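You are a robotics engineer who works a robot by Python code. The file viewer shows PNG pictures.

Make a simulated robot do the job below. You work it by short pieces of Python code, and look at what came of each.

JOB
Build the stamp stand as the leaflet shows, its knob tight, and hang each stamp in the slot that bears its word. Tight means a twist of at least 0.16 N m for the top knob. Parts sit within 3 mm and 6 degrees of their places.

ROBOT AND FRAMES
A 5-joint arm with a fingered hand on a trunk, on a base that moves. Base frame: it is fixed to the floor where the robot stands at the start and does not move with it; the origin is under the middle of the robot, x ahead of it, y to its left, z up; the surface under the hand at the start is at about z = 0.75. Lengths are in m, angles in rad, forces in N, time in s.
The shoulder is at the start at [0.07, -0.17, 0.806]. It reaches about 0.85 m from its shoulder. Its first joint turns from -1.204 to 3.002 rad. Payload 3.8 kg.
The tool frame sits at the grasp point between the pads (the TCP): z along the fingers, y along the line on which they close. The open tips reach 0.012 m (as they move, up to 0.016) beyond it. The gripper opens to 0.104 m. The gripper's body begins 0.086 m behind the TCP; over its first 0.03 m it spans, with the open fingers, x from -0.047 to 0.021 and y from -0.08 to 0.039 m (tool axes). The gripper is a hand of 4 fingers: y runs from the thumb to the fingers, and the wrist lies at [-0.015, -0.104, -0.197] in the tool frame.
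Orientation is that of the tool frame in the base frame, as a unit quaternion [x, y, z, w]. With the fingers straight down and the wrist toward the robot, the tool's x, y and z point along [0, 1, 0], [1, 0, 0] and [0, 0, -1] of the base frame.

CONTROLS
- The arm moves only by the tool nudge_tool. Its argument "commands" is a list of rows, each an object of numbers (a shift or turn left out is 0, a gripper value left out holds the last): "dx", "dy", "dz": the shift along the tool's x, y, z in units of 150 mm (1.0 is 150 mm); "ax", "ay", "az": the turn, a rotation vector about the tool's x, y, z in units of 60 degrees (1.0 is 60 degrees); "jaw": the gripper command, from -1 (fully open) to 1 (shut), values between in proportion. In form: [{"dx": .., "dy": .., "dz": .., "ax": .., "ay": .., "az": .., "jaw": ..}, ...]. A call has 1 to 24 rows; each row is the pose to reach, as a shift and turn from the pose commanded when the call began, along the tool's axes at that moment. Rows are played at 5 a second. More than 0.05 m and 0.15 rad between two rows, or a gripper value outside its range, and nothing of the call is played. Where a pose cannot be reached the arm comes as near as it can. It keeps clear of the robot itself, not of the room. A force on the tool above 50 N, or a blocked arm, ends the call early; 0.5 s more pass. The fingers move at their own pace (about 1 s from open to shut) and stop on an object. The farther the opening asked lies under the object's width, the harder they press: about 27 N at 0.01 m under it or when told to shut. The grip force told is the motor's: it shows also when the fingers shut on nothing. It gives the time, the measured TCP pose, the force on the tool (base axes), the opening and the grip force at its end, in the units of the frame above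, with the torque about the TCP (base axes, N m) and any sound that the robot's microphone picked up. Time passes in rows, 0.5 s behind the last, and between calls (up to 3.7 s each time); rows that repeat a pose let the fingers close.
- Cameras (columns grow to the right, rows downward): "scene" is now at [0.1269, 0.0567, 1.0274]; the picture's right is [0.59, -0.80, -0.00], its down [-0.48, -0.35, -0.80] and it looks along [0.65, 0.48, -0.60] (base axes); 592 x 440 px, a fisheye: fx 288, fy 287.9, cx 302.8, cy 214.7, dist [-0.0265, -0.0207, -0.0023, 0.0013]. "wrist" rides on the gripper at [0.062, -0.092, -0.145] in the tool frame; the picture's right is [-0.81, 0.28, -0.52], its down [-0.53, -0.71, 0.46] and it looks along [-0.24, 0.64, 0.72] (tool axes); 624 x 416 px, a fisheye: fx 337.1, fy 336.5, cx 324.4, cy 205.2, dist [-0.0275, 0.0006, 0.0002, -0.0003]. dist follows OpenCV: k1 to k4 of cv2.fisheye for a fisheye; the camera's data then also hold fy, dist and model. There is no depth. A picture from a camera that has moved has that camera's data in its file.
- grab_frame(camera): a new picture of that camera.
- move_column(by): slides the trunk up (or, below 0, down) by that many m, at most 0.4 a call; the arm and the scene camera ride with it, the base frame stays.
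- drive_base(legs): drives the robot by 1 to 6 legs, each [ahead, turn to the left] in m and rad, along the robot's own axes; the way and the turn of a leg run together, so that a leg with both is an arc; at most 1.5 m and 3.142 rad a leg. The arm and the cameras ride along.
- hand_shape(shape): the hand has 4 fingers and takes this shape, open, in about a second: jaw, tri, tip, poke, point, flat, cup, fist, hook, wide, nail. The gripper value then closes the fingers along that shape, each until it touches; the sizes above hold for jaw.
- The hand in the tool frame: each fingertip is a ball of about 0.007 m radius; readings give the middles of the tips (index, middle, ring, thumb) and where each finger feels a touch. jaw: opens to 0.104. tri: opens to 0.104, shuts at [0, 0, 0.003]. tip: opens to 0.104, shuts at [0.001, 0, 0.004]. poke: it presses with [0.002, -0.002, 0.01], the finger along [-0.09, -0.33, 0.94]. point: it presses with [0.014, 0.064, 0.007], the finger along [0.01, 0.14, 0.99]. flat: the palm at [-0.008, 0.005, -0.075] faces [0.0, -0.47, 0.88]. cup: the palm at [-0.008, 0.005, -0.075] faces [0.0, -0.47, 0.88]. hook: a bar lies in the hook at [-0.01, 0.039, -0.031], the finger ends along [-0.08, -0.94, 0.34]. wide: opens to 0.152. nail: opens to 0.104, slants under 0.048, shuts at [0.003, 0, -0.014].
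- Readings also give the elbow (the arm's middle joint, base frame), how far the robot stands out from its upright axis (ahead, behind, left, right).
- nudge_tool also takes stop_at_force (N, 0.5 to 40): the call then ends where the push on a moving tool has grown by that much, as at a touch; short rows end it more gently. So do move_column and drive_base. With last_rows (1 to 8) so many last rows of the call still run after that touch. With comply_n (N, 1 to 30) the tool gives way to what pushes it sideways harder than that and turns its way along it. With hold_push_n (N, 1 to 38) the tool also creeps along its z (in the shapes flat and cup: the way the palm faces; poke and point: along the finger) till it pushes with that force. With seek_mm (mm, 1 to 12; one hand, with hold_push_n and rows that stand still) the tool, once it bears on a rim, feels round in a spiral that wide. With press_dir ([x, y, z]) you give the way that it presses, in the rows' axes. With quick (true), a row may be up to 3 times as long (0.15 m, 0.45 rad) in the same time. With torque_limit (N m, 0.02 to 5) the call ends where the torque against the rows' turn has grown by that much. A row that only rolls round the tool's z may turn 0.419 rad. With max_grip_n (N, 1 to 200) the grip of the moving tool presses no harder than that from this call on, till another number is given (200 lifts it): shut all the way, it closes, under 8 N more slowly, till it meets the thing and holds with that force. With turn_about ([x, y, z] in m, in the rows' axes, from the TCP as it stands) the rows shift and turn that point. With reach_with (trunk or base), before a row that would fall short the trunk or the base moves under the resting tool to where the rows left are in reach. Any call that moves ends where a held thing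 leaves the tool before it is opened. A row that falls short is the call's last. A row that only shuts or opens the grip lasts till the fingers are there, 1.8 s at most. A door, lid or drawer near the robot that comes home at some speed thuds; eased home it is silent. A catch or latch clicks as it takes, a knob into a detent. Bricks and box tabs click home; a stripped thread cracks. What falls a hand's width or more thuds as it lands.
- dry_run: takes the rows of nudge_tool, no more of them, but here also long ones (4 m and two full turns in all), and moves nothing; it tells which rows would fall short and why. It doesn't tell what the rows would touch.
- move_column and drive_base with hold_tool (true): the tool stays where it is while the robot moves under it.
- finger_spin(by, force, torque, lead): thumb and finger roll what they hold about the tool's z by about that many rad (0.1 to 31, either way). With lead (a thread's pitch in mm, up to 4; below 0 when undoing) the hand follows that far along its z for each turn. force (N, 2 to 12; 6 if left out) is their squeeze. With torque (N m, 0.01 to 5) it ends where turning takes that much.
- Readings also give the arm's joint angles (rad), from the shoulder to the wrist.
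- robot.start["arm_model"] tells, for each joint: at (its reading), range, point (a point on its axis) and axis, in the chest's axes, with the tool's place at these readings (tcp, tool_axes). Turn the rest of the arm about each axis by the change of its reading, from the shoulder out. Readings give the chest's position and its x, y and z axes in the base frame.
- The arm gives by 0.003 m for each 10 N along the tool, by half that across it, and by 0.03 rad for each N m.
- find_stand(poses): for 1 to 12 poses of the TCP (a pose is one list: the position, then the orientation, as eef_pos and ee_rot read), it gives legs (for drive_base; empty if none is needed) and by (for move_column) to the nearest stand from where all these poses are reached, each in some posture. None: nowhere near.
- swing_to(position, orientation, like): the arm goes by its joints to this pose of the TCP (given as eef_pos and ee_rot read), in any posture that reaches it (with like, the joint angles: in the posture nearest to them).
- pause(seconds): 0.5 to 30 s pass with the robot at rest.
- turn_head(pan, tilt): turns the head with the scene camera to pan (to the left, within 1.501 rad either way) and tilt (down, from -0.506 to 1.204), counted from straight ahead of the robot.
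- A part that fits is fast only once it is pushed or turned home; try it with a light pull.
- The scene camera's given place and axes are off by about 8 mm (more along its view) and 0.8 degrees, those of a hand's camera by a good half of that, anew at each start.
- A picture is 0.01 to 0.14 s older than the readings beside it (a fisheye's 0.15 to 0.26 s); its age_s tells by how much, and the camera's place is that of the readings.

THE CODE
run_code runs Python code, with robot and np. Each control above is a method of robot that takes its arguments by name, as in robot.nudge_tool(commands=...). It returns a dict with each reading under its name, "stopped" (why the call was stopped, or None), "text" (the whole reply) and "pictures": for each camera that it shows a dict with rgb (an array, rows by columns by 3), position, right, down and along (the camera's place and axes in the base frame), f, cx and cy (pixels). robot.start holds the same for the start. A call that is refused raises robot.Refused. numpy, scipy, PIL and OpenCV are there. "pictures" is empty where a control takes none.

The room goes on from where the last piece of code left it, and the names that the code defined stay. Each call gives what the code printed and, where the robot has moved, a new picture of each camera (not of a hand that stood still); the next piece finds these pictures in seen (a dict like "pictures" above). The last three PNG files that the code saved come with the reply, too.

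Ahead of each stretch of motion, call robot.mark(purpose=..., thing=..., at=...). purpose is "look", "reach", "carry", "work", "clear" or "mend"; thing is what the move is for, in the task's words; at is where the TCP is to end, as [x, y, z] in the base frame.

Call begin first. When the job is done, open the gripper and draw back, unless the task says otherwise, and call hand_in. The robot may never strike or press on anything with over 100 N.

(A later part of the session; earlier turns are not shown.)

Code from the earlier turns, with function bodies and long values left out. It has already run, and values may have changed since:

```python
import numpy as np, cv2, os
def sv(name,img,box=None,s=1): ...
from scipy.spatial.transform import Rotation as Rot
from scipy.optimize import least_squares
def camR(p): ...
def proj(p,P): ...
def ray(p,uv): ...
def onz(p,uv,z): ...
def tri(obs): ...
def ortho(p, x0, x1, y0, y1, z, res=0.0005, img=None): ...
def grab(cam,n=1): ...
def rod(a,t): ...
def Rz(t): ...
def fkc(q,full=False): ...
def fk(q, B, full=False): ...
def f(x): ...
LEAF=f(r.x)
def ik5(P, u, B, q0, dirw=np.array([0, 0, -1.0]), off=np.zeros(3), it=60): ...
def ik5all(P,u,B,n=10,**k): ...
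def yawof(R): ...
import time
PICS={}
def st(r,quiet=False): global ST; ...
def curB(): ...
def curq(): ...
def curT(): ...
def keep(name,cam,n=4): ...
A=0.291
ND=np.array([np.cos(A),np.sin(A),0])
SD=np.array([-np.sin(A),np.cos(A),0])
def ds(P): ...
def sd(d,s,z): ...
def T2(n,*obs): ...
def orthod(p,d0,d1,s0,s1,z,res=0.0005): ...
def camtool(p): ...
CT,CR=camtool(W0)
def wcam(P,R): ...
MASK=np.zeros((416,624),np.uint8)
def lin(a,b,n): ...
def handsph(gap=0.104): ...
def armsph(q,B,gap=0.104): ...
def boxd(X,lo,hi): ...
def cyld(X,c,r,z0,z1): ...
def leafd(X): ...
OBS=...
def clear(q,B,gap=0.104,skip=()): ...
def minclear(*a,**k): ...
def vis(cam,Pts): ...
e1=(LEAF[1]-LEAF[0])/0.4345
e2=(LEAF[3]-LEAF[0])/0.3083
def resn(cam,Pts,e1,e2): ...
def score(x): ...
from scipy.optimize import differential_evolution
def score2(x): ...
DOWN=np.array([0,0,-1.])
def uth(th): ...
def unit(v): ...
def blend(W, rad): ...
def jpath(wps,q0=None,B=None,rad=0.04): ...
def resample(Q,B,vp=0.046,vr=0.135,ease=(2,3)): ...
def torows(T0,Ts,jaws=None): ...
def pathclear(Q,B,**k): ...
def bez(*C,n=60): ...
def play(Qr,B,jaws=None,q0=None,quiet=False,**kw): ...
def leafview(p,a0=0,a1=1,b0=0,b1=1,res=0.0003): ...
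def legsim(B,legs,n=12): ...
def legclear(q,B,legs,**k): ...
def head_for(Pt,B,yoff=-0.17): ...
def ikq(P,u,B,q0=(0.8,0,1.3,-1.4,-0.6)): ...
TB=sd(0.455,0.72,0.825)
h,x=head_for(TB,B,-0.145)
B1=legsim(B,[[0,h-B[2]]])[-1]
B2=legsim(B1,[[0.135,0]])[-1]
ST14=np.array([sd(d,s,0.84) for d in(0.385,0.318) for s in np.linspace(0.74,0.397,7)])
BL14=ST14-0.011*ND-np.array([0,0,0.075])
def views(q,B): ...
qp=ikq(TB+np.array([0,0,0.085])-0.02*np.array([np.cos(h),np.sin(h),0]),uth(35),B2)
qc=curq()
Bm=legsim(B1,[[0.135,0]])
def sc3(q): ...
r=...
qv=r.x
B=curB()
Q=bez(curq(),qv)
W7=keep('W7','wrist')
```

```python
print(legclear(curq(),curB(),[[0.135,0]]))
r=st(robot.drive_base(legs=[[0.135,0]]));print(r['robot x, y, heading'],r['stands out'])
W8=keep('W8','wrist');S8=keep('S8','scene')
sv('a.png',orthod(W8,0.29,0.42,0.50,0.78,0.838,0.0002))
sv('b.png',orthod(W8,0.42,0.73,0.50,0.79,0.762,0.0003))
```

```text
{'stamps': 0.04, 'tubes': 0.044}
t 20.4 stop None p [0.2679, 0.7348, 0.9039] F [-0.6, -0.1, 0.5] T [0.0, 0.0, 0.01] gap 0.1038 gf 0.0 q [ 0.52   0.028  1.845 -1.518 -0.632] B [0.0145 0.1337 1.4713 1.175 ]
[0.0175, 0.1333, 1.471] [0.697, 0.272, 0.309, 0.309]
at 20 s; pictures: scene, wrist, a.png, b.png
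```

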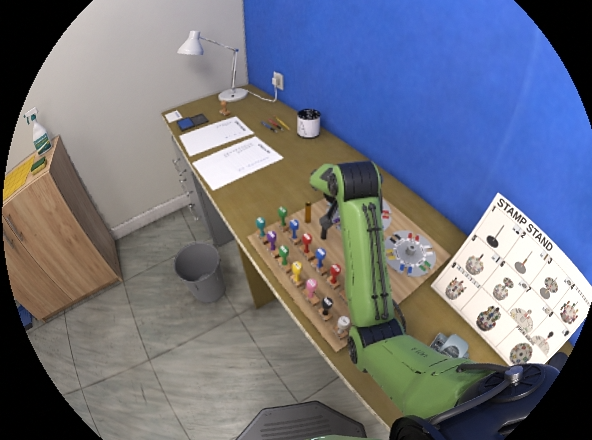

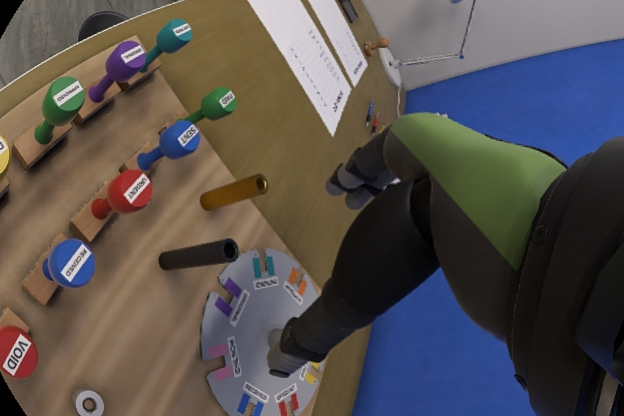

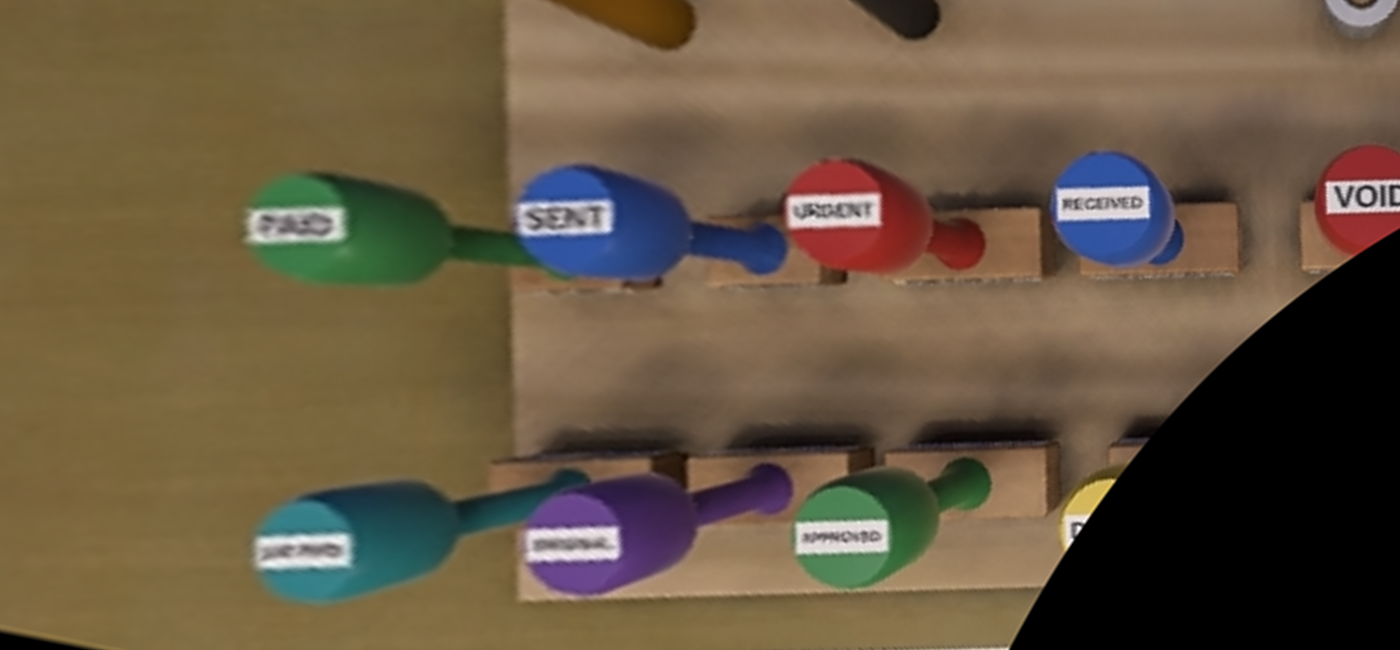

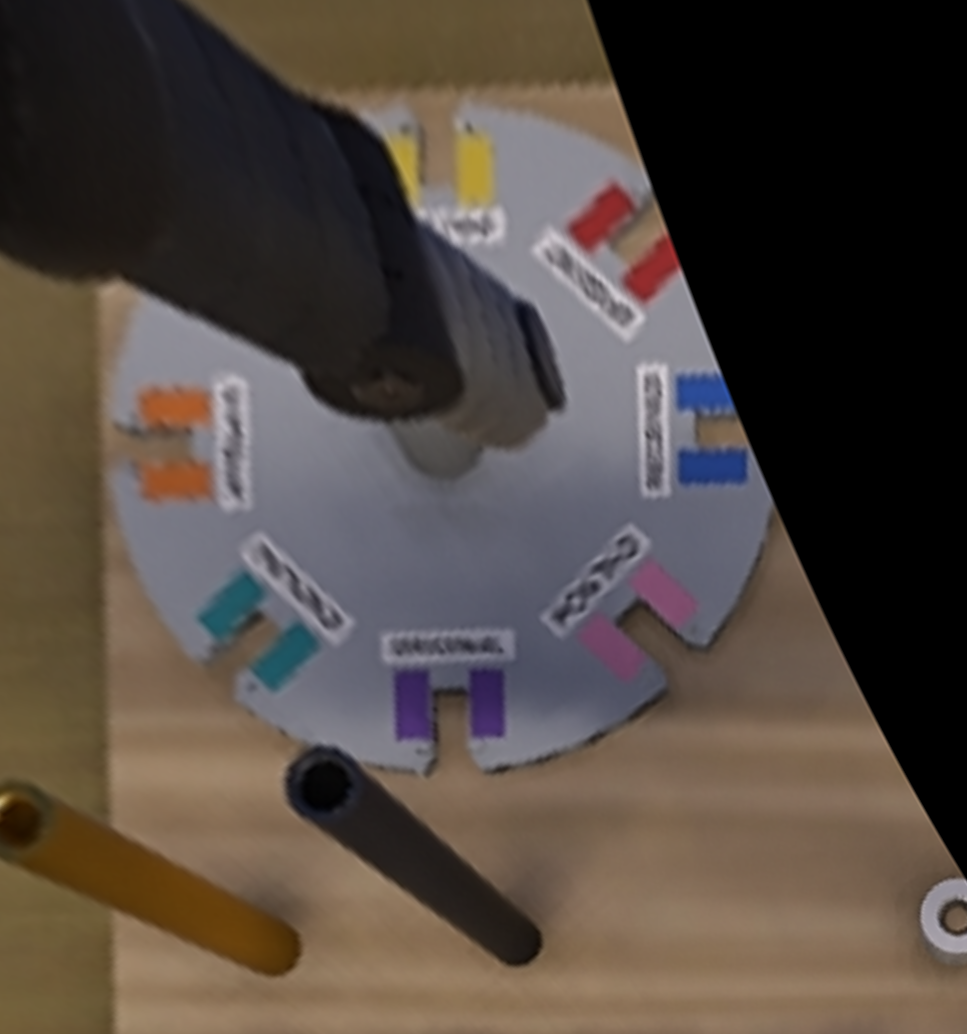

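```python
for n,p in PICS.items():
    if p['cam']=='wrist':
        t,Rr=camtool(p);Pf,Rf=fk(p['q'],p['B']);P,R=p['T']
        print(n,'cam in tool',t*1000,Rot.from_matrix(CR.T@Rr).as_rotvec()*1000,'| fk-eef',(R.T@(Pf-P)*1000).round(1),(Rot.from_matrix(R.T@Rf).as_rotvec()*1000).round(1),'| cam in fk',(Rf.T@(p['position']-Pf)*1000).round(1))
for n,p in PICS.items():
    if p['cam']=='scene':
        B=p['B'];print(n,p['head'],(Rz(B[2]).T@(p['position']-np.array([B[0],B[1],B[3]]))*1000).round(1),Rz(B[2]).T@p['along'])
```

```text
W0 cam in tool [  62.3722  -90.6964 -144.2443] [ 0. -0.  0.] | fk-eef [1.1 1.  1.2] [-3.  -0.3 -1.2] | cam in fk [  61.3  -91.2 -145.7]
W1 cam in tool [  58.8751  -93.0897 -145.9855] [0.7147 1.8796 0.1738] | fk-eef [-0.3  0.2  0. ] [-2.7 -1.5 -1.4] | cam in fk [  59.1  -92.8 -146.3]
W2 cam in tool [  61.7054  -91.929  -146.3035] [-0.9309 -3.7263  1.215 ] | fk-eef [0.5 1.4 0.4] [1.4 2.  1.7] | cam in fk [  61.3  -93.6 -146.5]
W3 cam in tool [  59.834   -91.0662 -145.4096] [-3.4028 -0.5421  2.6616] | fk-eef [-1.   1.1  1.1] [0.5 0.5 1.3] | cam in fk [  60.8  -92.3 -146.4]
W5 cam in tool [  61.6671  -93.7789 -146.0922] [-2.5612  1.0887  1.1201] | fk-eef [-1.8 -0.5  0.9] [-0.1 -2.4  0.5] | cam in fk [  63.1  -93.3 -147.2]
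W6 cam in tool [  62.3683  -92.3787 -144.6682] [-3.4875 -1.1341 -0.8286] | fk-eef [0.3 0.6 1.1] [ 0.7 -0.9  0.1] | cam in fk [  61.9  -93.1 -145.7]
W7 cam in tool [  63.0847  -91.8532 -147.6444] [-3.4612  0.3058 -0.2191] | fk-eef [-0.1  0.5 -0.3] [ 0.9 -0.9  1.9] | cam in fk [  62.8  -92.6 -147.3]
W8 cam in tool [  63.0344  -91.5527 -145.3858] [-0.0214 -1.4842 -1.2238] | fk-eef [-0.3  0.9  1.1] [-2.3  0.3 -0.6] | cam in fk [  63.4  -92.1 -146.7]
S0 [0.637, 0.637] [127.   56.8 221.7] [ 0.6461  0.4777 -0.5953]
S1 [0.848, 0.799] [107.   65.3 207.1] [ 0.4611  0.5231 -0.7167]
S2 [0.848, 0.799] [106.8  66.2 207.2] [ 0.4611  0.5235 -0.7164]
S3 [0.848, 0.799] [106.7  66.2 207.1] [ 0.4611  0.5231 -0.7167]
S4 [-0.199, 0.799] [134.9 -17.1 207.1] [ 0.6834 -0.1377 -0.7169]
S5 [-0.199, 0.799] [135.1 -16.7 207.1] [ 0.6835 -0.1376 -0.7169]
S6 [-0.199, 0.799] [135.8 -17.8 206.4] [ 0.6835 -0.1375 -0.7168]
S7 [-0.199, 0.799] [135.8 -17.6 206.4] [ 0.6834 -0.1377 -0.7169]
S8 [-0.199, 0.799] [135.4 -16.5 207.1] [ 0.684  -0.1378 -0.7164]
at 20 s; pictures: none, as the robot has not moved
```

```python
WP=[p for p in PICS.values() if p['cam']=='wrist']
CT0=np.mean([camtool(p)[0] for p in WP],0);CR0=Rot.from_matrix([camtool(p)[1] for p in WP]).mean().as_matrix()
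FKB=np.array([0,0.0007,0.0007])
def toolest(p):
    P,R=p['T'];Pf,Rf=fk(p['q'],p['B']);Pf=Pf-Rf@FKB
    if p['cam']!='wrist': return 0.55*P+0.45*Pf,Rot.from_matrix([R,Rf]).mean().as_matrix()
    U,_,V=np.linalg.svd(camR(p));Rc=U@V@CR0.T
    Rm=Rot.from_matrix([R,Rf,Rc]).mean([1.2,0.8,1]).as_matrix();Pc=p['position']-Rm@CT0
    return 0.47*P+0.36*Pf+0.17*Pc,Rm
CAL=dict(wrist=np.zeros(6),scene=np.zeros(6));DEL={}
def basepose(p):
    if 'bp' not in p:
        if p['cam']=='wrist':
            P,R=toolest(p);p['bp']=(P+R@CT0,R@CR0);p['Te']=(P,R)
        else:
            U,_,V=np.linalg.svd(camR(p));p['bp']=(np.array(p['position']),U@V)
    return p['bp']
def mk(p,c,d):
    t,R=basepose(p);x=c+d;M=R@Rot.from_rotvec(x[3:]).as_matrix()
    o={k:p[k] for k in('f','fy','cx','cy','dist','rgb','cam')};o.update(position=t+R@x[:3],right=M[:,0],down=M[:,1],along=M[:,2]);return o
def C(n,adj=True):
    p=PICS[n];return mk(p,CAL[p['cam']],DEL.get(n,np.zeros(6)) if adj else np.zeros(6))
def patch(c,X,a,b,half,res):
    g=np.arange(-half,half+1e-9,res);U,V=np.meshgrid(g,g)
    uv=proj(c,X+U.reshape(-1,1)*a+V.reshape(-1,1)*b).reshape(U.shape+(2,)).astype(np.float32)
    return cv2.remap(c['rgb'],uv[...,0],uv[...,1],cv2.INTER_CUBIC).astype(np.float32)
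def pres(c,X,a,b):
    uv=proj(c,[X,X+a*1e-3,X+b*1e-3]);H,W=c['rgb'].shape[:2];u=uv[0]
    if not(8<u[0]<W-8 and 8<u[1]<H-8):return 0
    if c['cam']=='wrist' and MASK[int(u[1]),int(u[0])]:return 0
    if (X-c['position'])@c['along']<0:return 0
    return np.linalg.svd(uv[1:]-uv[0],compute_uv=False)[1]
def submax(m):
    j,i=np.unravel_index(np.argmax(m),m.shape)
    if not(0<i<m.shape[1]-1 and 0<j<m.shape[0]-1):return None
    dx=0.5*(m[j,i-1]-m[j,i+1])/(m[j,i-1]-2*m[j,i]+m[j,i+1]);dy=0.5*(m[j-1,i]-m[j+1,i])/(m[j-1,i]-2*m[j,i]+m[j+1,i])
    return i+dx-(m.shape[1]-1)/2,j+dy-(m.shape[0]-1)/2,m[j,i]
def nrm(t): return t-t.mean((0,1))
def match(L,names,search,thr=0.85):
    X,a,b,half=L['X'],L['a'],L['b'],L['half'];res=half/20;cr=C(L['ref']);rr=pres(cr,X,a,b)
    Xr=X
    if 'uv' in L:
        d=ray(cr,L['uv'])[0];n=np.cross(a,b);Xr=cr['position']+d*((X-cr['position'])@n)/(d@n)
    else: L['uv']=proj(cr,X)[0]
    Tb=patch(cr,Xr,a,b,half*1.5,res);o={L['ref']:L['uv']};ns=int(search/res)
    for n in names:
        if n==L['ref']:continue
        c=C(n);r=pres(c,X,a,b)
        if r*half*1e3<3.2:continue
        sg=0.6*np.sqrt(max(1/r**2-1/max(rr,0.2)**2,0.01))*1e-3/res
        T=cv2.GaussianBlur(Tb,(0,0),sg)[10:-10,10:-10]
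        I=patch(c,X,a,b,half+ns*res,res);s=submax(cv2.matchTemplate(I,T,cv2.TM_CCOEFF_NORMED))
        if s and s[2]>thr:o[n]=proj(c,X+s[0]*res*a+s[1]*res*b)[0]
    L['obs']=o
LM=[]
# leaflet corners of texture
for ref in('W3','W5'):
    c=C(ref);g=cv2.cvtColor(leafview(c,0,1,0,1,0.001),cv2.COLOR_RGB2GRAY)
    for x,y in cv2.goodFeaturesToTrack(cv2.GaussianBlur(g,(0,0),2),60,0.03,28,blockSize=15)[:,0]:
        X=LEAF[0]+x*1e-3*e1+(0.3083-y*1e-3)*e2
        if 15<x<420 and 15<y<295 and all(pres(c,X+i*0.022*e1+j*0.022*e2,e1,e2)>0.6 for i in(-1,1) for j in(-1,1)):LM.append(dict(X=X,a=e1,b=e2,half=0.018,ref=ref,k='leaf'))
# disc patches
for cen,rad,nn,a0,refs in(((0.602,0.657),0.072,8,0,('W8','W7','W5')),((0.627,0.46),0.052,6,30,('W5',))):
    for i in range(nn):
        t=np.radians(a0+360/nn*i);X=sd(cen[0]+rad*np.cos(t),cen[1]+rad*np.sin(t),0.762)
        for ref in refs:
            if all(pres(C(ref),X+i*0.015*ND+j*0.015*SD,ND,SD)>0.4 for i in(-1,1) for j in(-1,1)):LM.append(dict(X=X,a=ND,b=SD,half=0.018,ref=ref,k='disc'));break
# stamp labels from the ortho pictures
lab7={'RECEIVED':(616,214),'VOID':(886,205),'OVERDUE':(1154,199),'CHECKED':(1423,191),'DRAFT':(626,540),'POSTED':(893,531),'FILED':(1162,524)}
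lab8={'PAID':(296,225),'SENT':(565,218),'URGENT':(833,210),'ENTERED':(303,551),'ORIGINAL':(572,544),'APPROVED':(842,537)}
for lab,ref,s1 in((lab7,'W7',0.68),(lab8,'W8',0.78)):
    for k,(x,y) in lab.items():
        X=sd(0.42-y*0.0002,s1-x*0.0002,0.838);LM.append(dict(X=X,a=ND,b=SD,half=0.009,ref=ref,k=k,uv=proj(PICS[ref],X)[0]))
NAMES=list(PICS)
for L in LM:match(L,NAMES,0.014)
print(len(LM),[(L['k'],len(L['obs'])) for L in LM])
from scipy.sparse import lil_matrix
def BA(verbose=True):
    Ls=[L for L in LM if len(L['obs'])>=2];ns=sorted({n for L in Ls for n in L['obs']});ni={n:i for i,n in enumerate(ns)}
    idx={n:[j for j,L in enumerate(Ls) if n in L['obs']] for n in ns};uvs={n:np.array([Ls[j]['obs'][n] for j in idx[n]]) for n in ns}
    o1=12+6*len(ns);sig=dict(wrist=np.array([.0006]*3+[.001]*3),scene=np.array([.0007]*3+[.0006]*3))
    def f(x):
        X=x[o1:].reshape(-1,3);r=[x[:6]/np.array([.004]*3+[.006]*3),x[6:12]/np.array([.007]*3+[.01]*3)]
        for n in ns:
            p=PICS[n];d=x[12+6*ni[n]:18+6*ni[n]];c=mk(p,x[:6] if p['cam']=='wrist' else x[6:12],d)
            e=(proj(c,X[idx[n]])-uvs[n])/0.25;m=np.linalg.norm(e,axis=1,keepdims=True)+1e-9
            r+=[d/sig[p['cam']],(e*np.sqrt(4*np.log1p(m*m/4))/m).ravel()]
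        return np.concatenate(r)
    x0=np.r_[CAL['wrist'],CAL['scene'],np.concatenate([DEL.get(n,np.zeros(6)) for n in ns]),np.concatenate([L['X'] for L in Ls])]
    Sp=lil_matrix((len(f(x0)),len(x0)));Sp[:12,:12]=np.eye(12);k=12
    for n in ns:
        a=12+6*ni[n];Sp[k:k+6,a:a+6]=np.eye(6);k+=6;c0=0 if PICS[n]['cam']=='wrist' else 6
        for j in idx[n]:
            Sp[k:k+2,a:a+6]=1;Sp[k:k+2,c0:c0+6]=1;Sp[k:k+2,o1+3*j:o1+3*j+3]=1;k+=2
    from scipy.optimize._numdiff import approx_derivative,group_columns
    Sp=Sp.tocsr();grp=group_columns(Sp);x=x0;lam=1e-3;r=f(x)
    for it in range(40):
        J=approx_derivative(f,x,method='2-point',abs_step=1e-7,sparsity=(Sp,grp));H=(J.T@J).toarray();g=J.T@r
        for _ in range(8):
            dx=-np.linalg.solve(H+lam*np.diag(np.diag(H))*1e-3+np.eye(len(x)),g);rn=f(x+dx)
            if rn@rn<r@r:lam/=4;break
            lam*=8
        else:break
        done=r@r-rn@rn<0.01;x=x+dx;r=rn
        if done:break
    CAL['wrist']=x[:6];CAL['scene']=x[6:12];cov=np.sqrt(np.diag(np.linalg.inv(H+np.eye(len(x)))))
    for n in ns:DEL[n]=x[12+6*ni[n]:18+6*ni[n]]
    for j,L in enumerate(Ls):L['X']=x[o1+3*j:o1+3*j+3];L['sd']=cov[o1+3*j:o1+3*j+3]
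    print('cost',r@r,len(r)-len(x),'wrist',(CAL['wrist']*1e3).round(1),(cov[:6]*1e3).round(1),'scene',(CAL['scene']*1e3).round(1),(cov[6:12]*1e3).round(1))
    if verbose:
        for n in ns:print(n,len(idx[n]),np.median(np.linalg.norm(proj(C(n),x[o1:].reshape(-1,3)[idx[n]])-uvs[n],axis=1)).round(2),(DEL[n]*1e3).round(1))
t=time.time();BA(False)
for L in LM:match(L,NAMES,0.005,0.88)
BA();print(time.time()-t)
for L in LM:
    if L['k']!='leaf':print(L['k'],ds(L['X']),len(L['obs']),(L.get('sd',np.zeros(3))*1e3).round(1))
```

```text
75 [('leaf', 10), ('leaf', 8), ('leaf', 8), ('leaf', 9), ('leaf', 8), ('leaf', 10), ('leaf', 10), ('leaf', 8), ('leaf', 8), ('leaf', 9), ('leaf', 10), ('leaf', 9), ('leaf', 11), ('leaf', 9), ('leaf', 10), ('leaf', 11), ('leaf', 9), ('leaf', 12), ('leaf', 9), ('leaf', 9), ('leaf', 10), ('leaf', 10), ('leaf', 11), ('leaf', 10), ('leaf', 10), ('leaf', 10), ('leaf', 10), ('leaf', 10), ('leaf', 9), ('leaf', 8), ('leaf', 12), ('leaf', 10), ('leaf', 10), ('leaf', 11), ('leaf', 9), ('leaf', 11), ('leaf', 11), ('leaf', 11), ('leaf', 10), ('leaf', 11), ('leaf', 11), ('leaf', 11), ('leaf', 11), ('leaf', 11), ('leaf', 11), ('leaf', 11), ('leaf', 11), ('leaf', 11), ('leaf', 11), ('leaf', 11), ('leaf', 11), ('leaf', 11), ('leaf', 9), ('disc', 3), ('disc', 6), ('disc', 3), ('disc', 2), ('disc', 9), ('disc', 9), ('disc', 9), ('disc', 9), ('disc', 9), ('RECEIVED', 3), ('VOID', 3), ('OVERDUE', 2), ('CHECKED', 1), ('DRAFT', 3), ('POSTED', 3), ('FILED', 2), ('PAID', 3), ('SENT', 3), ('URGENT', 3), ('ENTERED', 3), ('ORIGINAL', 3), ('APPROVED', 3)]
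cost 257.2118521703403 1028 wrist [ 4.1  5.7 -2.3 -0.5  2.   1.1] [1.2 0.9 0.9 1.4 1.2 1.1] scene [  3.4  -3.9   8.4 -11.3   4.7  -5.6] [0.8 1.  1.1 0.9 1.2 1.4]
cost 221.98369660208184 1093 wrist [ 4.2  5.6 -2.4 -0.5  2.   1. ] [1.2 0.9 0.9 1.4 1.1 1.1] scene [  3.4  -4.    8.4 -11.5   4.7  -5.7] [0.7 1.  1.1 0.8 1.2 1.4]
S0 53 0.07 [-0.3  0.5 -0.  -0.3 -0.  -0.3]
S1 58 0.08 [ 0.7  0.2 -0.2  0.1  0.4  0.5]
S2 59 0.03 [-0.2 -0.5  0.3  0.1 -0.2 -0.3]
S3 54 0.04 [ 0.2  0.  -0.4  0.2  0.3  0.2]
S4 52 0.09 [-0.1  0.6 -0.1 -0.3 -0.2 -0.1]
S5 29 0.08 [-0.3  0.2 -0.  -0.3 -0.3 -0.3]
S6 53 0.04 [-0.4 -0.4  0.3  0.  -0.3 -0.3]
S7 55 0.05 [ 0.3  0.1 -0.3  0.1  0.3  0.2]
S8 61 0.05 [ 0.  -0.9  0.5  0.3  0.1  0.3]
W1 8 0.07 [ 0.2  0.5  0.3 -0.6  0.7 -1. ]
W2 56 0.1 [-0.3 -0.7  0.2  2.  -0.3 -1.7]
W3 41 0.07 [ 2.6 -0.1  0.9 -2.8  1.8  4.7]
W5 35 0.08 [-1.7 -0.7 -0.9  1.2 -2.2 -1.3]
W6 17 0.1 [-0.6 -0.5  0.4  0.7 -0.1 -1.5]
W7 15 0.08 [ 0.   1.3 -1.9 -1.   0.4  0.8]
W8 10 0.05 [-0.1  0.3  1.   0.4 -0.2  0.1]
7.753534317016602
disc [0.6124 0.7294 0.761 ] 3 [1.1 1.8 1.7]
disc [0.5596 0.707  0.7621] 7 [1.3 2.  1.8]
disc [0.5376 0.6551 0.7625] 3 [1.2 1.7 1.7]
disc [0.559  0.6036 0.7625] 1 [1.3 1.5 1.7]
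disc [0.6292 0.5102 0.7607] 10 [0.8 1.4 1.6]
disc [0.5834 0.4839 0.7606] 8 [0.8 1.4 1.7]
disc [0.5835 0.4312 0.7609] 9 [0.7 1.3 1.6]
disc [0.6295 0.4051 0.7605] 9 [0.8 1.4 1.7]
disc [0.675  0.4315 0.7606] 9 [0.8 1.5 1.7]
RECEIVED [0.3873 0.5576 0.8352] 3 [0.9 1.  1.4]
VOID [0.3889 0.501  0.8354] 3 [0.9 1.4 1.9]
OVERDUE [0.3903 0.4455 0.8345] 2 [0.9 1.1 1.9]
CHECKED [0.3818 0.3954 0.838 ] 1 [0. 0. 0.]
DRAFT [0.3192 0.5544 0.8365] 3 [0.9 1.4 1.8]
POSTED [0.3209 0.4992 0.8362] 3 [0.8 1.2 1.9]
FILED [0.3224 0.444  0.8344] 2 [0.8 1.3 3.1]
PAID [0.3833 0.7257 0.8354] 3 [1.1 2.  1.7]
SENT [0.3846 0.6694 0.8355] 3 [1.  1.5 1.5]
URGENT [0.3862 0.6137 0.8351] 3 [1.  1.2 1.4]
ENTERED [0.3154 0.7238 0.8359] 3 [1.2 1.8 1.6]
ORIGINAL [0.3167 0.6682 0.8354] 3 [1.1 1.4 1.5]
APPROVED [0.318  0.6117 0.8355] 3 [1.  1.1 1.4]
at 20 s; pictures: none, as the robot has not moved
```

```python
EX=np.array([1.,0,0]);EY=np.array([0,1.,0]);EZ=np.array([0,0,1.])
def frame(ax):
    ax=unit(ax);a=unit(np.cross(ax,EX if abs(ax[0])<0.8 else EY));return a,np.cross(ax,a)
def circ(cen,r,ax=EZ,n=48,t0=0,t1=2*np.pi):
    a,b=frame(ax);t=np.linspace(t0,t1,n);return cen+r*(np.cos(t)[:,None]*a+np.sin(t)[:,None]*b)
def sil(c,p0,p1,r,n=12):
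    ax=unit(p1-p0);v=c['position']-p0;v=v-ax*(v@ax);D=np.linalg.norm(v);v/=D;w=np.cross(ax,v);k=r/D
    return [lin(p0,p1,n)+r*(k*v+s*np.sqrt(1-k*k)*w) for s in(1,-1)]
def cylc(c,p0,p1,r): return sil(c,p0,p1,r)+[circ(p0,r,p1-p0),circ(p1,r,p1-p0)]
def ov(c,curves,cen=None,half=50,s=6,col=(0,255,0),gain=1.0,box=None):
    uvs=[proj(c,k) for k in curves]
    if box is None:
        m=proj(c,cen)[0] if cen is not None else np.vstack(uvs).mean(0);hx,hy=(half,half) if np.isscalar(half) else half
        box=(int(m[0]-hx),int(m[1]-hy),int(m[0]-hx)+2*hx,int(m[1]-hy)+2*hy)
    M=np.array([[s,0,-box[0]*s+(s-1)/2],[0,s,-box[1]*s+(s-1)/2]],float)
    src=c['rgb'] if gain==1 else (255*(c['rgb']/255.)**(1/gain)).astype(np.uint8)
    im=cv2.warpAffine(src,M,((box[2]-box[0])*s,(box[3]-box[1])*s),flags=cv2.INTER_CUBIC)
    for uv in uvs:
        q=uv@M[:,:2].T+M[:,2]
        if len(q)==1:cv2.drawMarker(im,tuple(int(round(v)) for v in q[0]),col,cv2.MARKER_CROSS,9,1)
        else:cv2.polylines(im,[(q*16).astype(np.int32)],False,col,1,cv2.LINE_AA,4)
    cv2.putText(im,'%d,%d x%d'%(box[0],box[1],s),(3,13),0,0.45,(255,255,0),1);return im
def hs(ims):
    H=max(i.shape[0] for i in ims);return np.hstack([np.pad(i,((0,H-i.shape[0]),(0,4),(0,0))) for i in ims])
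from scipy.ndimage import map_coordinates
def edgesnap(c,pts,srch=2.5,tang=None):
    uv=proj(c,pts);t=np.gradient(uv,axis=0);t/=np.linalg.norm(t,axis=1,keepdims=True)+1e-12;n=np.c_[-t[:,1],t[:,0]]
    g=np.arange(-srch-0.5,srch+0.51,0.125);S=uv[:,None]+g[None,:,None]*n[:,None];im=c['rgb'].astype(np.float32)
    V=cv2.remap(im,S[...,0].astype(np.float32),S[...,1].astype(np.float32),cv2.INTER_CUBIC)
    G=np.linalg.norm(V[:,8:]-V[:,:-8],axis=2);gg=g[4:-4];k=np.argmax(G*(1-0.25*(gg/srch)**2),1);ar=np.arange(len(uv))
    W=np.maximum(G-0.6*G[ar,k][:,None],0)*(np.abs(gg[None]-gg[k][:,None])<1.2);off=(W*gg).sum(1)/(W.sum(1)+1e-9)
    ok=(k>0)&(k<len(gg)-1)&(G[ar,k]>8)&(uv[:,0]>2)&(uv[:,1]>2)&(uv[:,0]<im.shape[1]-3)&(uv[:,1]<im.shape[0]-3)
    return uv+off[:,None]*n,n,ok
def efit(model,x0,cams,srch=(3,2,1.3,1.3),prior=None,mask=None,verbose=True):
    x=np.array(x0,float)
    for s in srch:
        tg=[]
        for c in cams:
            l=[]
            for k in model(x,c):
                u,n,ok=edgesnap(c,k,s)
                if mask is not None and c['cam']=='wrist':
                    ii=np.clip(u,0,[623,415]).astype(int);ok&=mask[ii[:,1],ii[:,0]]==0
                l.append((u,n,ok))
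            tg.append(l)
        def f(x):
            r=[(((proj(c,k)-u)*n).sum(1))[ok] for c,l in zip(cams,tg) for k,(u,n,ok) in zip(model(x,c),l)]
            if prior is not None:r.append(0.3*(x-np.array(x0))/np.array(prior))
            return np.concatenate(r)
        r=least_squares(f,x,loss='cauchy',f_scale=0.35,x_scale=1e-3);x=r.x
    if verbose:print('fit',x,'n',len(r.fun),'med',np.median(np.abs(r.fun)).round(2))
    return x
def nearhalf(c,cen,r,ax=EZ,span=1.3,n=14,far=False):
    ax=unit(ax);v=c['position']-cen;v=unit(v-ax*(v@ax))*(-1 if far else 1);w=np.cross(ax,v);t=np.linspace(-span,span,n)
    return cen+r*(np.cos(t)[:,None]*v+np.sin(t)[:,None]*w)
def tubem(x,c):
    p0=sd(x[0],x[1],x[2]);p1=sd(x[0],x[1],x[3]);return sil(c,p0+0.004*EZ,p1-0.004*EZ,x[4],20)+[nearhalf(c,p0,x[4]),nearhalf(c,p1,x[4],far=True)]
ims=[]
for nm,uv in(('brass',{'W8':(261.5,184),'W7':(328,154.5)}),('black',{'W8':(229,250.5),'W7':(317,192)})):
    X=T2(nm,*[(C(n),u) for n,u in uv.items()]);X=ds(X)
    x=efit(tubem,[X[0],X[1],0.757,X[2],0.007],[C(n) for n in('W6','W7','W8','S0','S1')],mask=MASK);globals()['X'+nm]=x
    ims+=[ov(C(n),tubem(x,C(n)),half=(48,35),s=5) for n in('W7','W8')]
sv('a.png',np.vstack([hs(ims[:2]),hs(ims[2:])]))
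```

```text
brass [0.2341 0.8097 0.8308] ds [0.4565 0.7085 0.8308] [ 0.2  0.5 -0.2 -0.4]
fit [0.4556 0.7097 0.7595 0.8264 0.0087] n 325 med 0.17
black [0.2563 0.7381 0.8396] ds [0.4573 0.6336 0.8396] [-0.1 -0.1  0.   0.1]
fit [0.4579 0.635  0.7591 0.8389 0.0078] n 328 med 0.21
at 20 s; pictures: a.png
```

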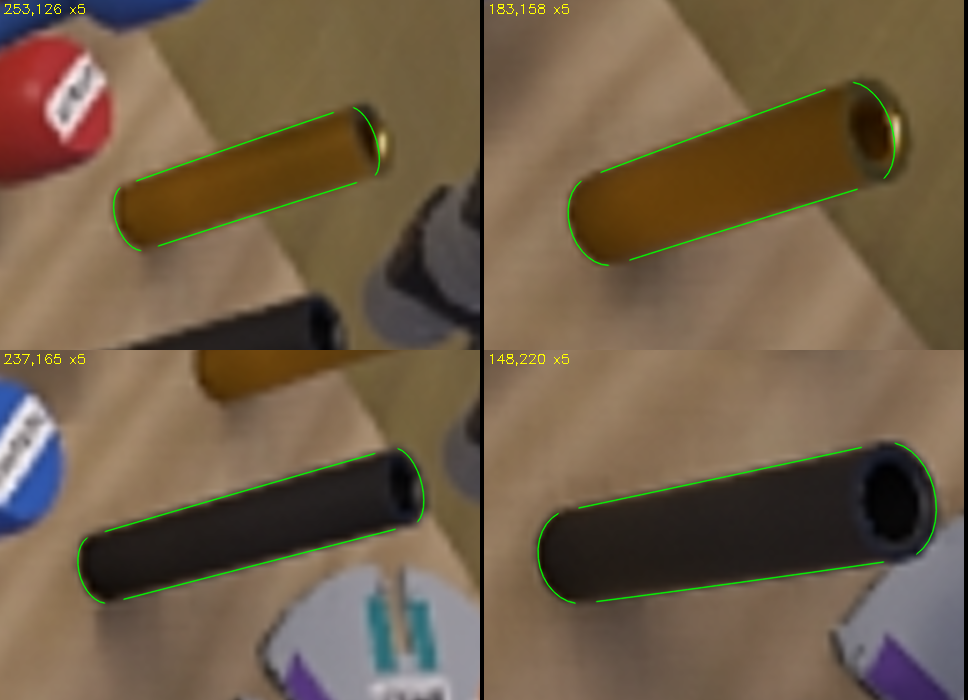

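```python
def standm(x,c):
    o=sd(x[0],x[1],0);return [circ(o+x[2]*EZ,x[3],n=60)]+sil(c,o+0.79*EZ,o+0.965*EZ,x[4],30)
cams=[C(n) for n in('W0','W1','W2','S0','S1','S5','S7')]
X=T2('rod',(C('S0'),(510,87)),(C('S1'),(515.5,213)),(C('W0'),(116,11)),(C('W1'),(104,197)))
def standm2(x,c):
    o=sd(x[0],x[1],0);return [nearhalf(c,o+x[2]*EZ,x[3],far=True,span=1.4,n=30),nearhalf(c,o+x[5]*EZ,x[3],span=1.4,n=30)]+sil(c,o+0.79*EZ,o+0.965*EZ,x[4],30)
XS=efit(standm2,[ds(X)[0],ds(X)[1],0.764,0.07,0.004,0.751],cams,mask=MASK)
o=sd(XS[0],XS[1],0)
sv('a.png',hs([ov(C(n),standm2(XS,C(n))+[o+EZ*0.985],half=(55,105),s=4) for n in('W0','W1','W2')]))
sv('b.png',hs([ov(C(n),[o+EZ*0.985,o+EZ*0.97],half=(14,20),s=12) for n in('W0','W1','S0')]))
```

```text
rod [0.7616 0.0113 0.9864] ds [ 0.7328 -0.2077  0.9864] [-0.  -0.3  0.2 -0.1  0.1  1.9 -0.5 -0.6]
fit [ 0.7327 -0.2073  0.756   0.0752  0.0048  0.749 ] n 747 med 0.17
at 20 s; pictures: a.png, b.png
```

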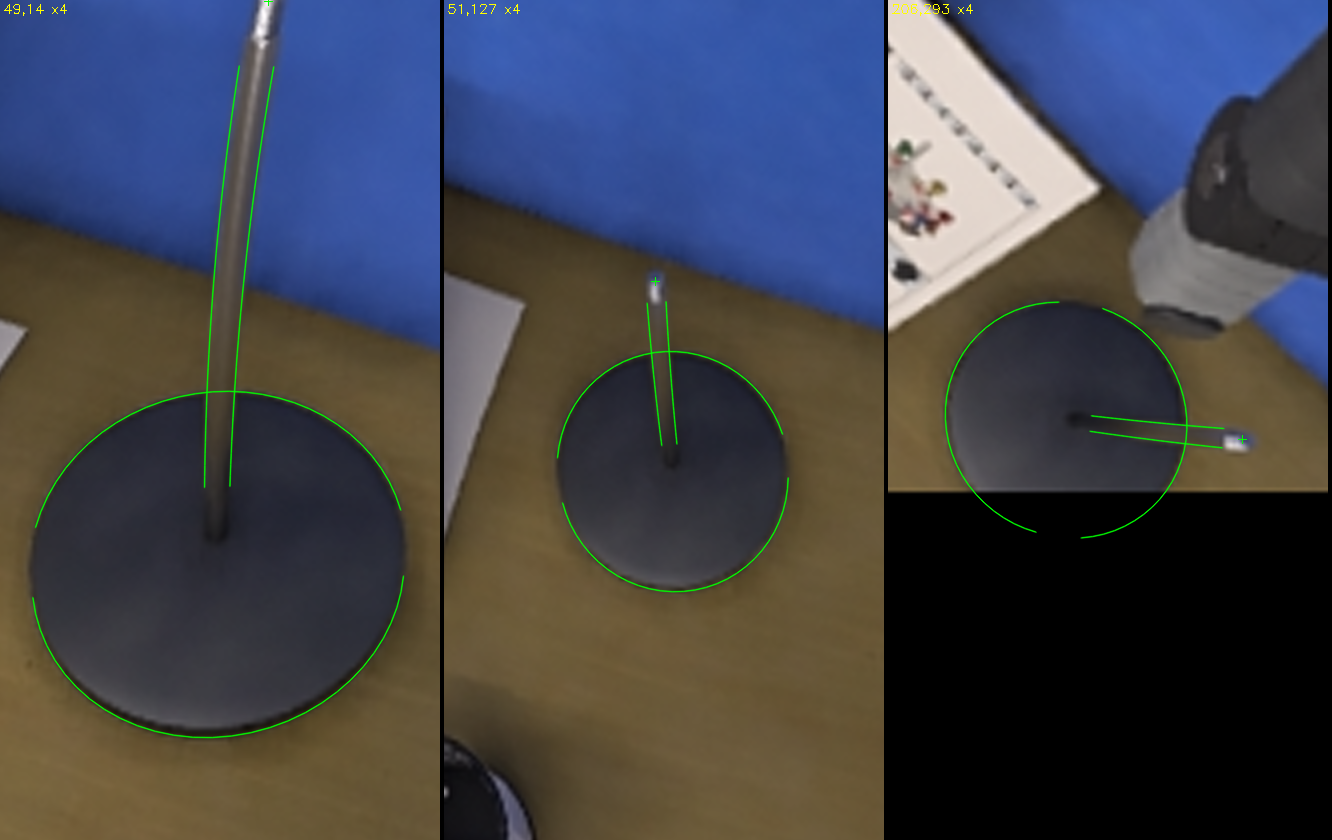

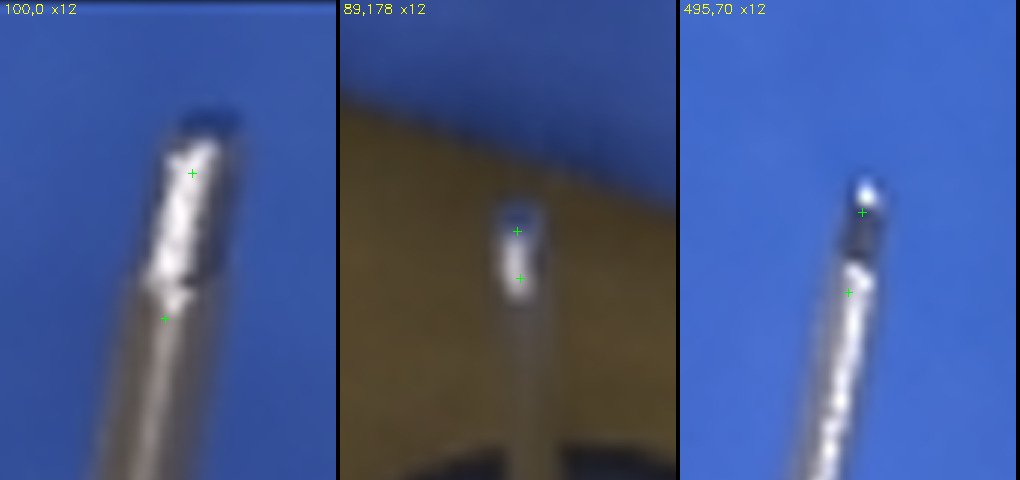

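```python
def jaw_for(g): return float(np.clip(1-g/0.052,-1,1))
def tcpd():
    p=dict(T=curT(),q=curq(),B=curB(),cam='none');return toolest(p)
U35=uth(35)
GOFF=np.array([-0.0015,0,0.0035])   # middle of the three tips in the tool frame
def ikg(Pg,u,B,q0=None,off=GOFF):
    q,e=ik5(np.array(Pg,float),u,B,curq() if q0 is None else q0,off=off);assert e<1e-4,(e,q);return q
r=st(robot.hand_shape(shape='tri'));print(r['fingertips'])
B=curB();G1=sd(0.456,0.709,0.812)
qp=ikg(G1+0.048*EZ,U35,B,qp);qm=(curq()+qp)/2+np.array([0.06,0,0.1,-0.05,0.25])
Q=bez(curq(),qm,qp);Qr=resample(Q,B);print(len(Qr),pathclear(Q,B,gap=0.07));print(np.array([ds(fk(q,B)[0]) for q in Qr]))
print(robot.dry_run(commands=torows(fk(curq(),B),[fk(q,B) for q in Qr]))['text'])
```

```text
t 21.3 stop None p [0.2679, 0.7353, 0.9036] F [0.8, 0.7, 0.1] T [0.02, 0.0, -0.02] gap 0.102 gf 0.1 q [ 0.52   0.028  1.845 -1.518 -0.632] B [0.0134 0.134  1.4713 1.1761]
[[0.0086, 0.0578, 0.0033], [-0.0089, 0.0591, 0.0039], [-0.0248, -0.0078, -0.0514], [-0.0006, -0.0587, 0.0018]]
13 {'desk': 0.078, 'stamps': 0.013, 'tubes': 0.019}
[[0.4658 0.6315 0.906 ]
 [0.4631 0.6376 0.9092]
 [0.4606 0.6441 0.9119]
 [0.4583 0.651  0.9139]
 [0.4563 0.6582 0.9152]
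 [0.4548 0.6657 0.9153]
 [0.4538 0.6734 0.9139]
 [0.4532 0.6811 0.9108]
 [0.4533 0.6888 0.9051]
 [0.4539 0.6962 0.8962]
 [0.455  0.7029 0.8829]
 [0.4559 0.7067 0.8709]
 [0.4564 0.7083 0.8637]]
every row is in reach
fingertips at the last pose, as now bent (base frame): [[0.27, 0.856, 0.865], [0.28, 0.846, 0.854], [0.264, 0.767, 0.89], [0.192, 0.768, 0.861]]
at 21 s; pictures: scene, wrist
```

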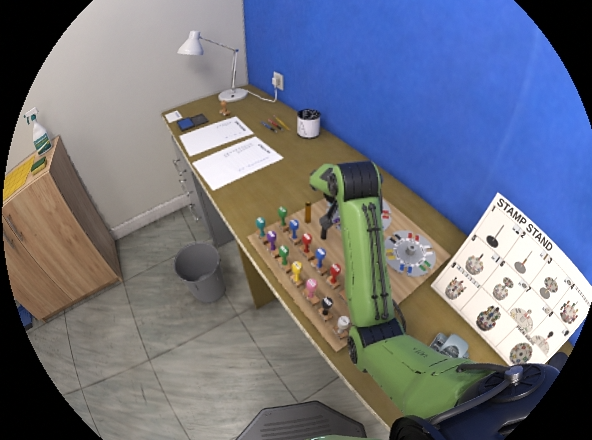

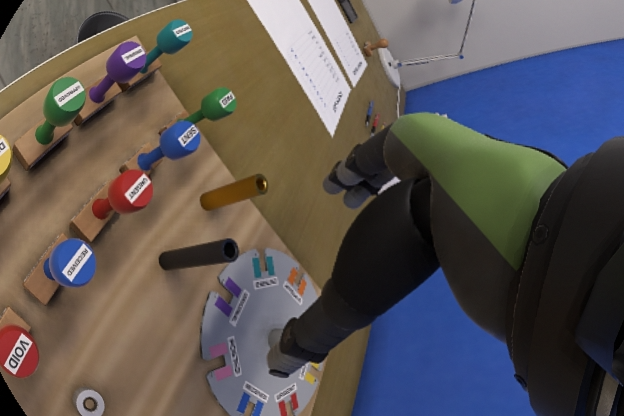

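```python
GOFF=np.array([-0.0003,0,0.003])
def handsph(gap=0.104):
    h=gap/2+0.007;L=[]
    for x in(0.0086,-0.0089):
        L+=[np.r_[p,r] for p,r in zip(lin([x,h,0.003],[x,0.5*h+0.028,-0.032],4),(0.008,0.009,0.01,0.011))]+[np.r_[x,0.038,-0.06,0.013]]
    L+=[[-0.025,-0.008,-0.051,0.009],[-0.028,0.012,-0.04,0.01],[-0.028,0.03,-0.045,0.011]]
    L+=[np.r_[p,r] for p,r in zip(lin([0,-h,0.002],[0,-(0.4*h+0.028),-0.05],5),(0.008,0.01,0.012,0.013,0.016))]
    L+=[[-0.012,0.015,-0.09,0.036],[-0.012,-0.04,-0.095,0.038],[-0.014,-0.05,-0.13,0.045],[-0.015,-0.08,-0.165,0.048],[-0.015,-0.104,-0.197,0.05],[0.062,-0.092,-0.145,0.03]]
    return np.array(L,float)
STP={L['k']:ds(L['X'])[:2] for L in LM if L['k'] not in('leaf','disc')}
STP['CHECKED']=np.array([0.3917,0.3895]);STP['COPY']=np.array([0.3238,0.388])
ONTRAY=set(STP);TUBES={'brass':(0.456,0.709,0.829),'black':(0.4577,0.6345,0.839)}
OBS['stamps']=lambda X:np.min([cyld(X,STP[k],0.012,0.75,0.836) for k in ONTRAY]+[np.ones(len(X))],0)
OBS['tubes']=lambda X:np.min([cyld(X,v[:2],0.0085,0.75,v[2]) for v in TUBES.values()]+[np.ones(len(X))],0)
OBS['rod']=lambda X:cyld(X,XS[:2],0.005,0.75,0.991)
del TUBES['brass']
B=curB();qp=ikg(G1+0.04*EZ,U35,B,qp);qm=(curq()+qp)/2+np.array([0.06,0,0.1,-0.05,0.25])
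Q=bez(curq(),qm,qp);Qr=resample(Q,B);print(len(Qr),pathclear(Q,B,gap=0.045),clear(ikg(G1,U35,B,qp),B,gap=0.042))
jw=[jaw_for(g) for g in np.maximum(np.linspace(0.095,0.0,len(Qr)),0.042)]
r=play(Qr,B,jw);print(r['fingertips'])
W9=keep('W9','wrist');S9=keep('S9','scene')
P,R=toolest(W9);print(ds(P+R@GOFF),ds(G1+0.04*EZ),R.T@DOWN)
c=C('W9');sv('a.png',ov(c,tubem(np.array([0.456,0.709,0.759,0.829,0.0085]),c)+[P+R@np.array(t) for t in r['fingertips']],box=(200,170,420,416),s=4))
```

```text
13 {'stamps': 0.034, 'tubes': 0.04} {'desk': np.float64(0.04316511053875539), 'wall': np.float64(0.3305044057270161), 'leaf': np.float64(0.25189845087914836), 'punch': np.float64(0.10274773836898127), 'can': np.float64(0.333057619492327), 'rod': np.float64(0.557260194075172), 'stamps': np.float64(0.024982706973797973), 'tubes': np.float64(0.009663923939300413)}
t 25.1 stop None p [0.2345, 0.8088, 0.8543] F [0.3, 0.2, 0.5] T [0.0, 0.04, 0.0] gap 0.0423 gf 0.0 q [ 0.538  0.035  1.525 -1.208  0.899] B [0.0135 0.134  1.4713 1.1761]
[[0.0087, 0.0276, 0.003], [-0.0088, 0.0278, 0.0042], [-0.0252, -0.0072, -0.0554], [0.0011, -0.029, 0.0024]]
[0.456  0.7085 0.8521] [0.456 0.709 0.852] [-0.5719  0.0013  0.8203]
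at 25 s; pictures: scene, wrist, a.png
```

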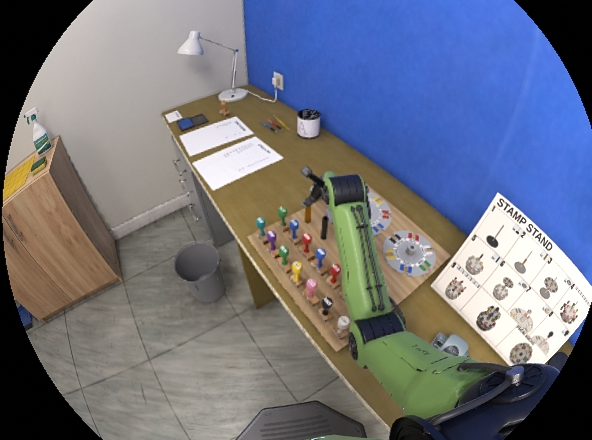

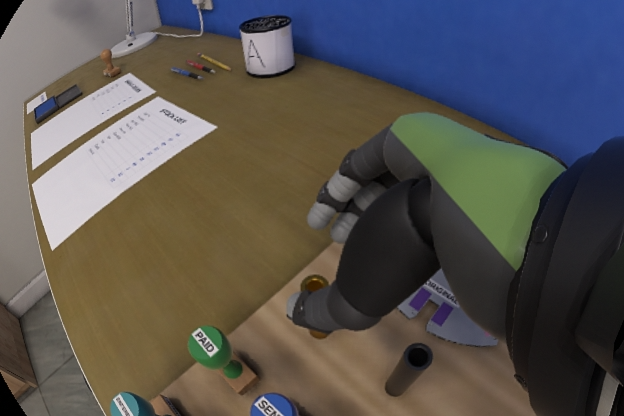

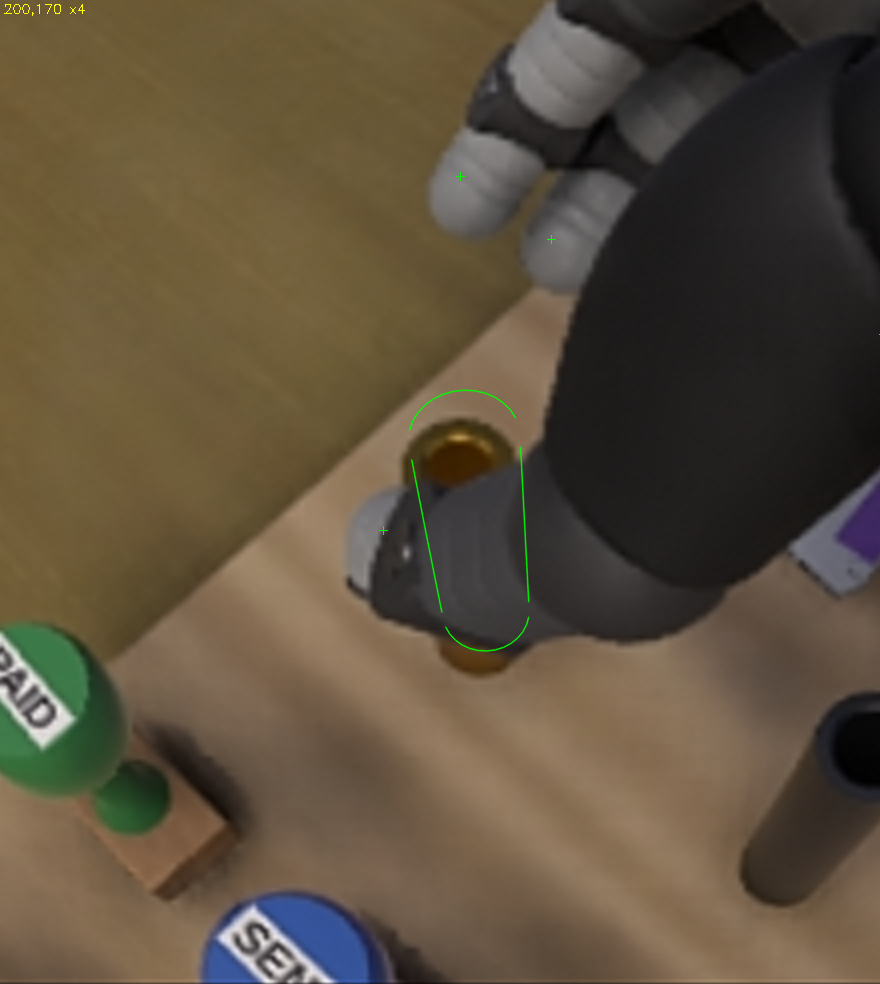

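```python
MASK0=MASK.copy()
MASK=np.zeros((416,624),np.uint8)
cv2.fillPoly(MASK,[np.array([(282,325),(282,290),(330,280),(335,245),(303,228),(318,185),(400,108),(450,112),(570,160),(600,135),(624,130),(624,416),(525,416),(500,345),(440,275),(370,335),(310,340)])],1)
cv2.fillPoly(MASK,[np.array([(0,0),(28,0),(0,55)]),np.array([(0,370),(28,416),(0,416)])],1)
MASK1=MASK.copy()
c=C('W9')
def addlm(k,obs):
    X,e=tri([(C(n),u) for n,u in obs.items()]);LM.append(dict(X=X,k=k,obs={n:np.array(u,float) for n,u in obs.items()},manual=True));print(k,ds(X),np.round(np.concatenate(e),1))
def rematch(names,search=0.01,thr=0.88):
    for L in LM:
        if L.get('manual'):continue
        old=L['obs'];match(L,names,search,thr);old.update(L['obs']);L['obs']=old
rematch(['W9','S9'])
print([L['k'] for L in LM if 'W9' in L['obs']])
# paper on the desk as extra texture
ims=[orthod(C(n),0.3,0.75,0.85,1.4,0.75,0.001) for n in('W8','W9')];sv('a.png',hs(ims))
sv('b.png',hs([ov(C('W9'),[sd(0.4577,0.6345,0.839)],half=25,s=9),ov(C('W8'),[sd(0.4577,0.6345,0.839)],half=25,s=9),ov(C('W7'),[sd(0.4577,0.6345,0.839)],half=25,s=9)]))
```

```text
['PAID']
at 25 s; pictures: a.png, b.png
```

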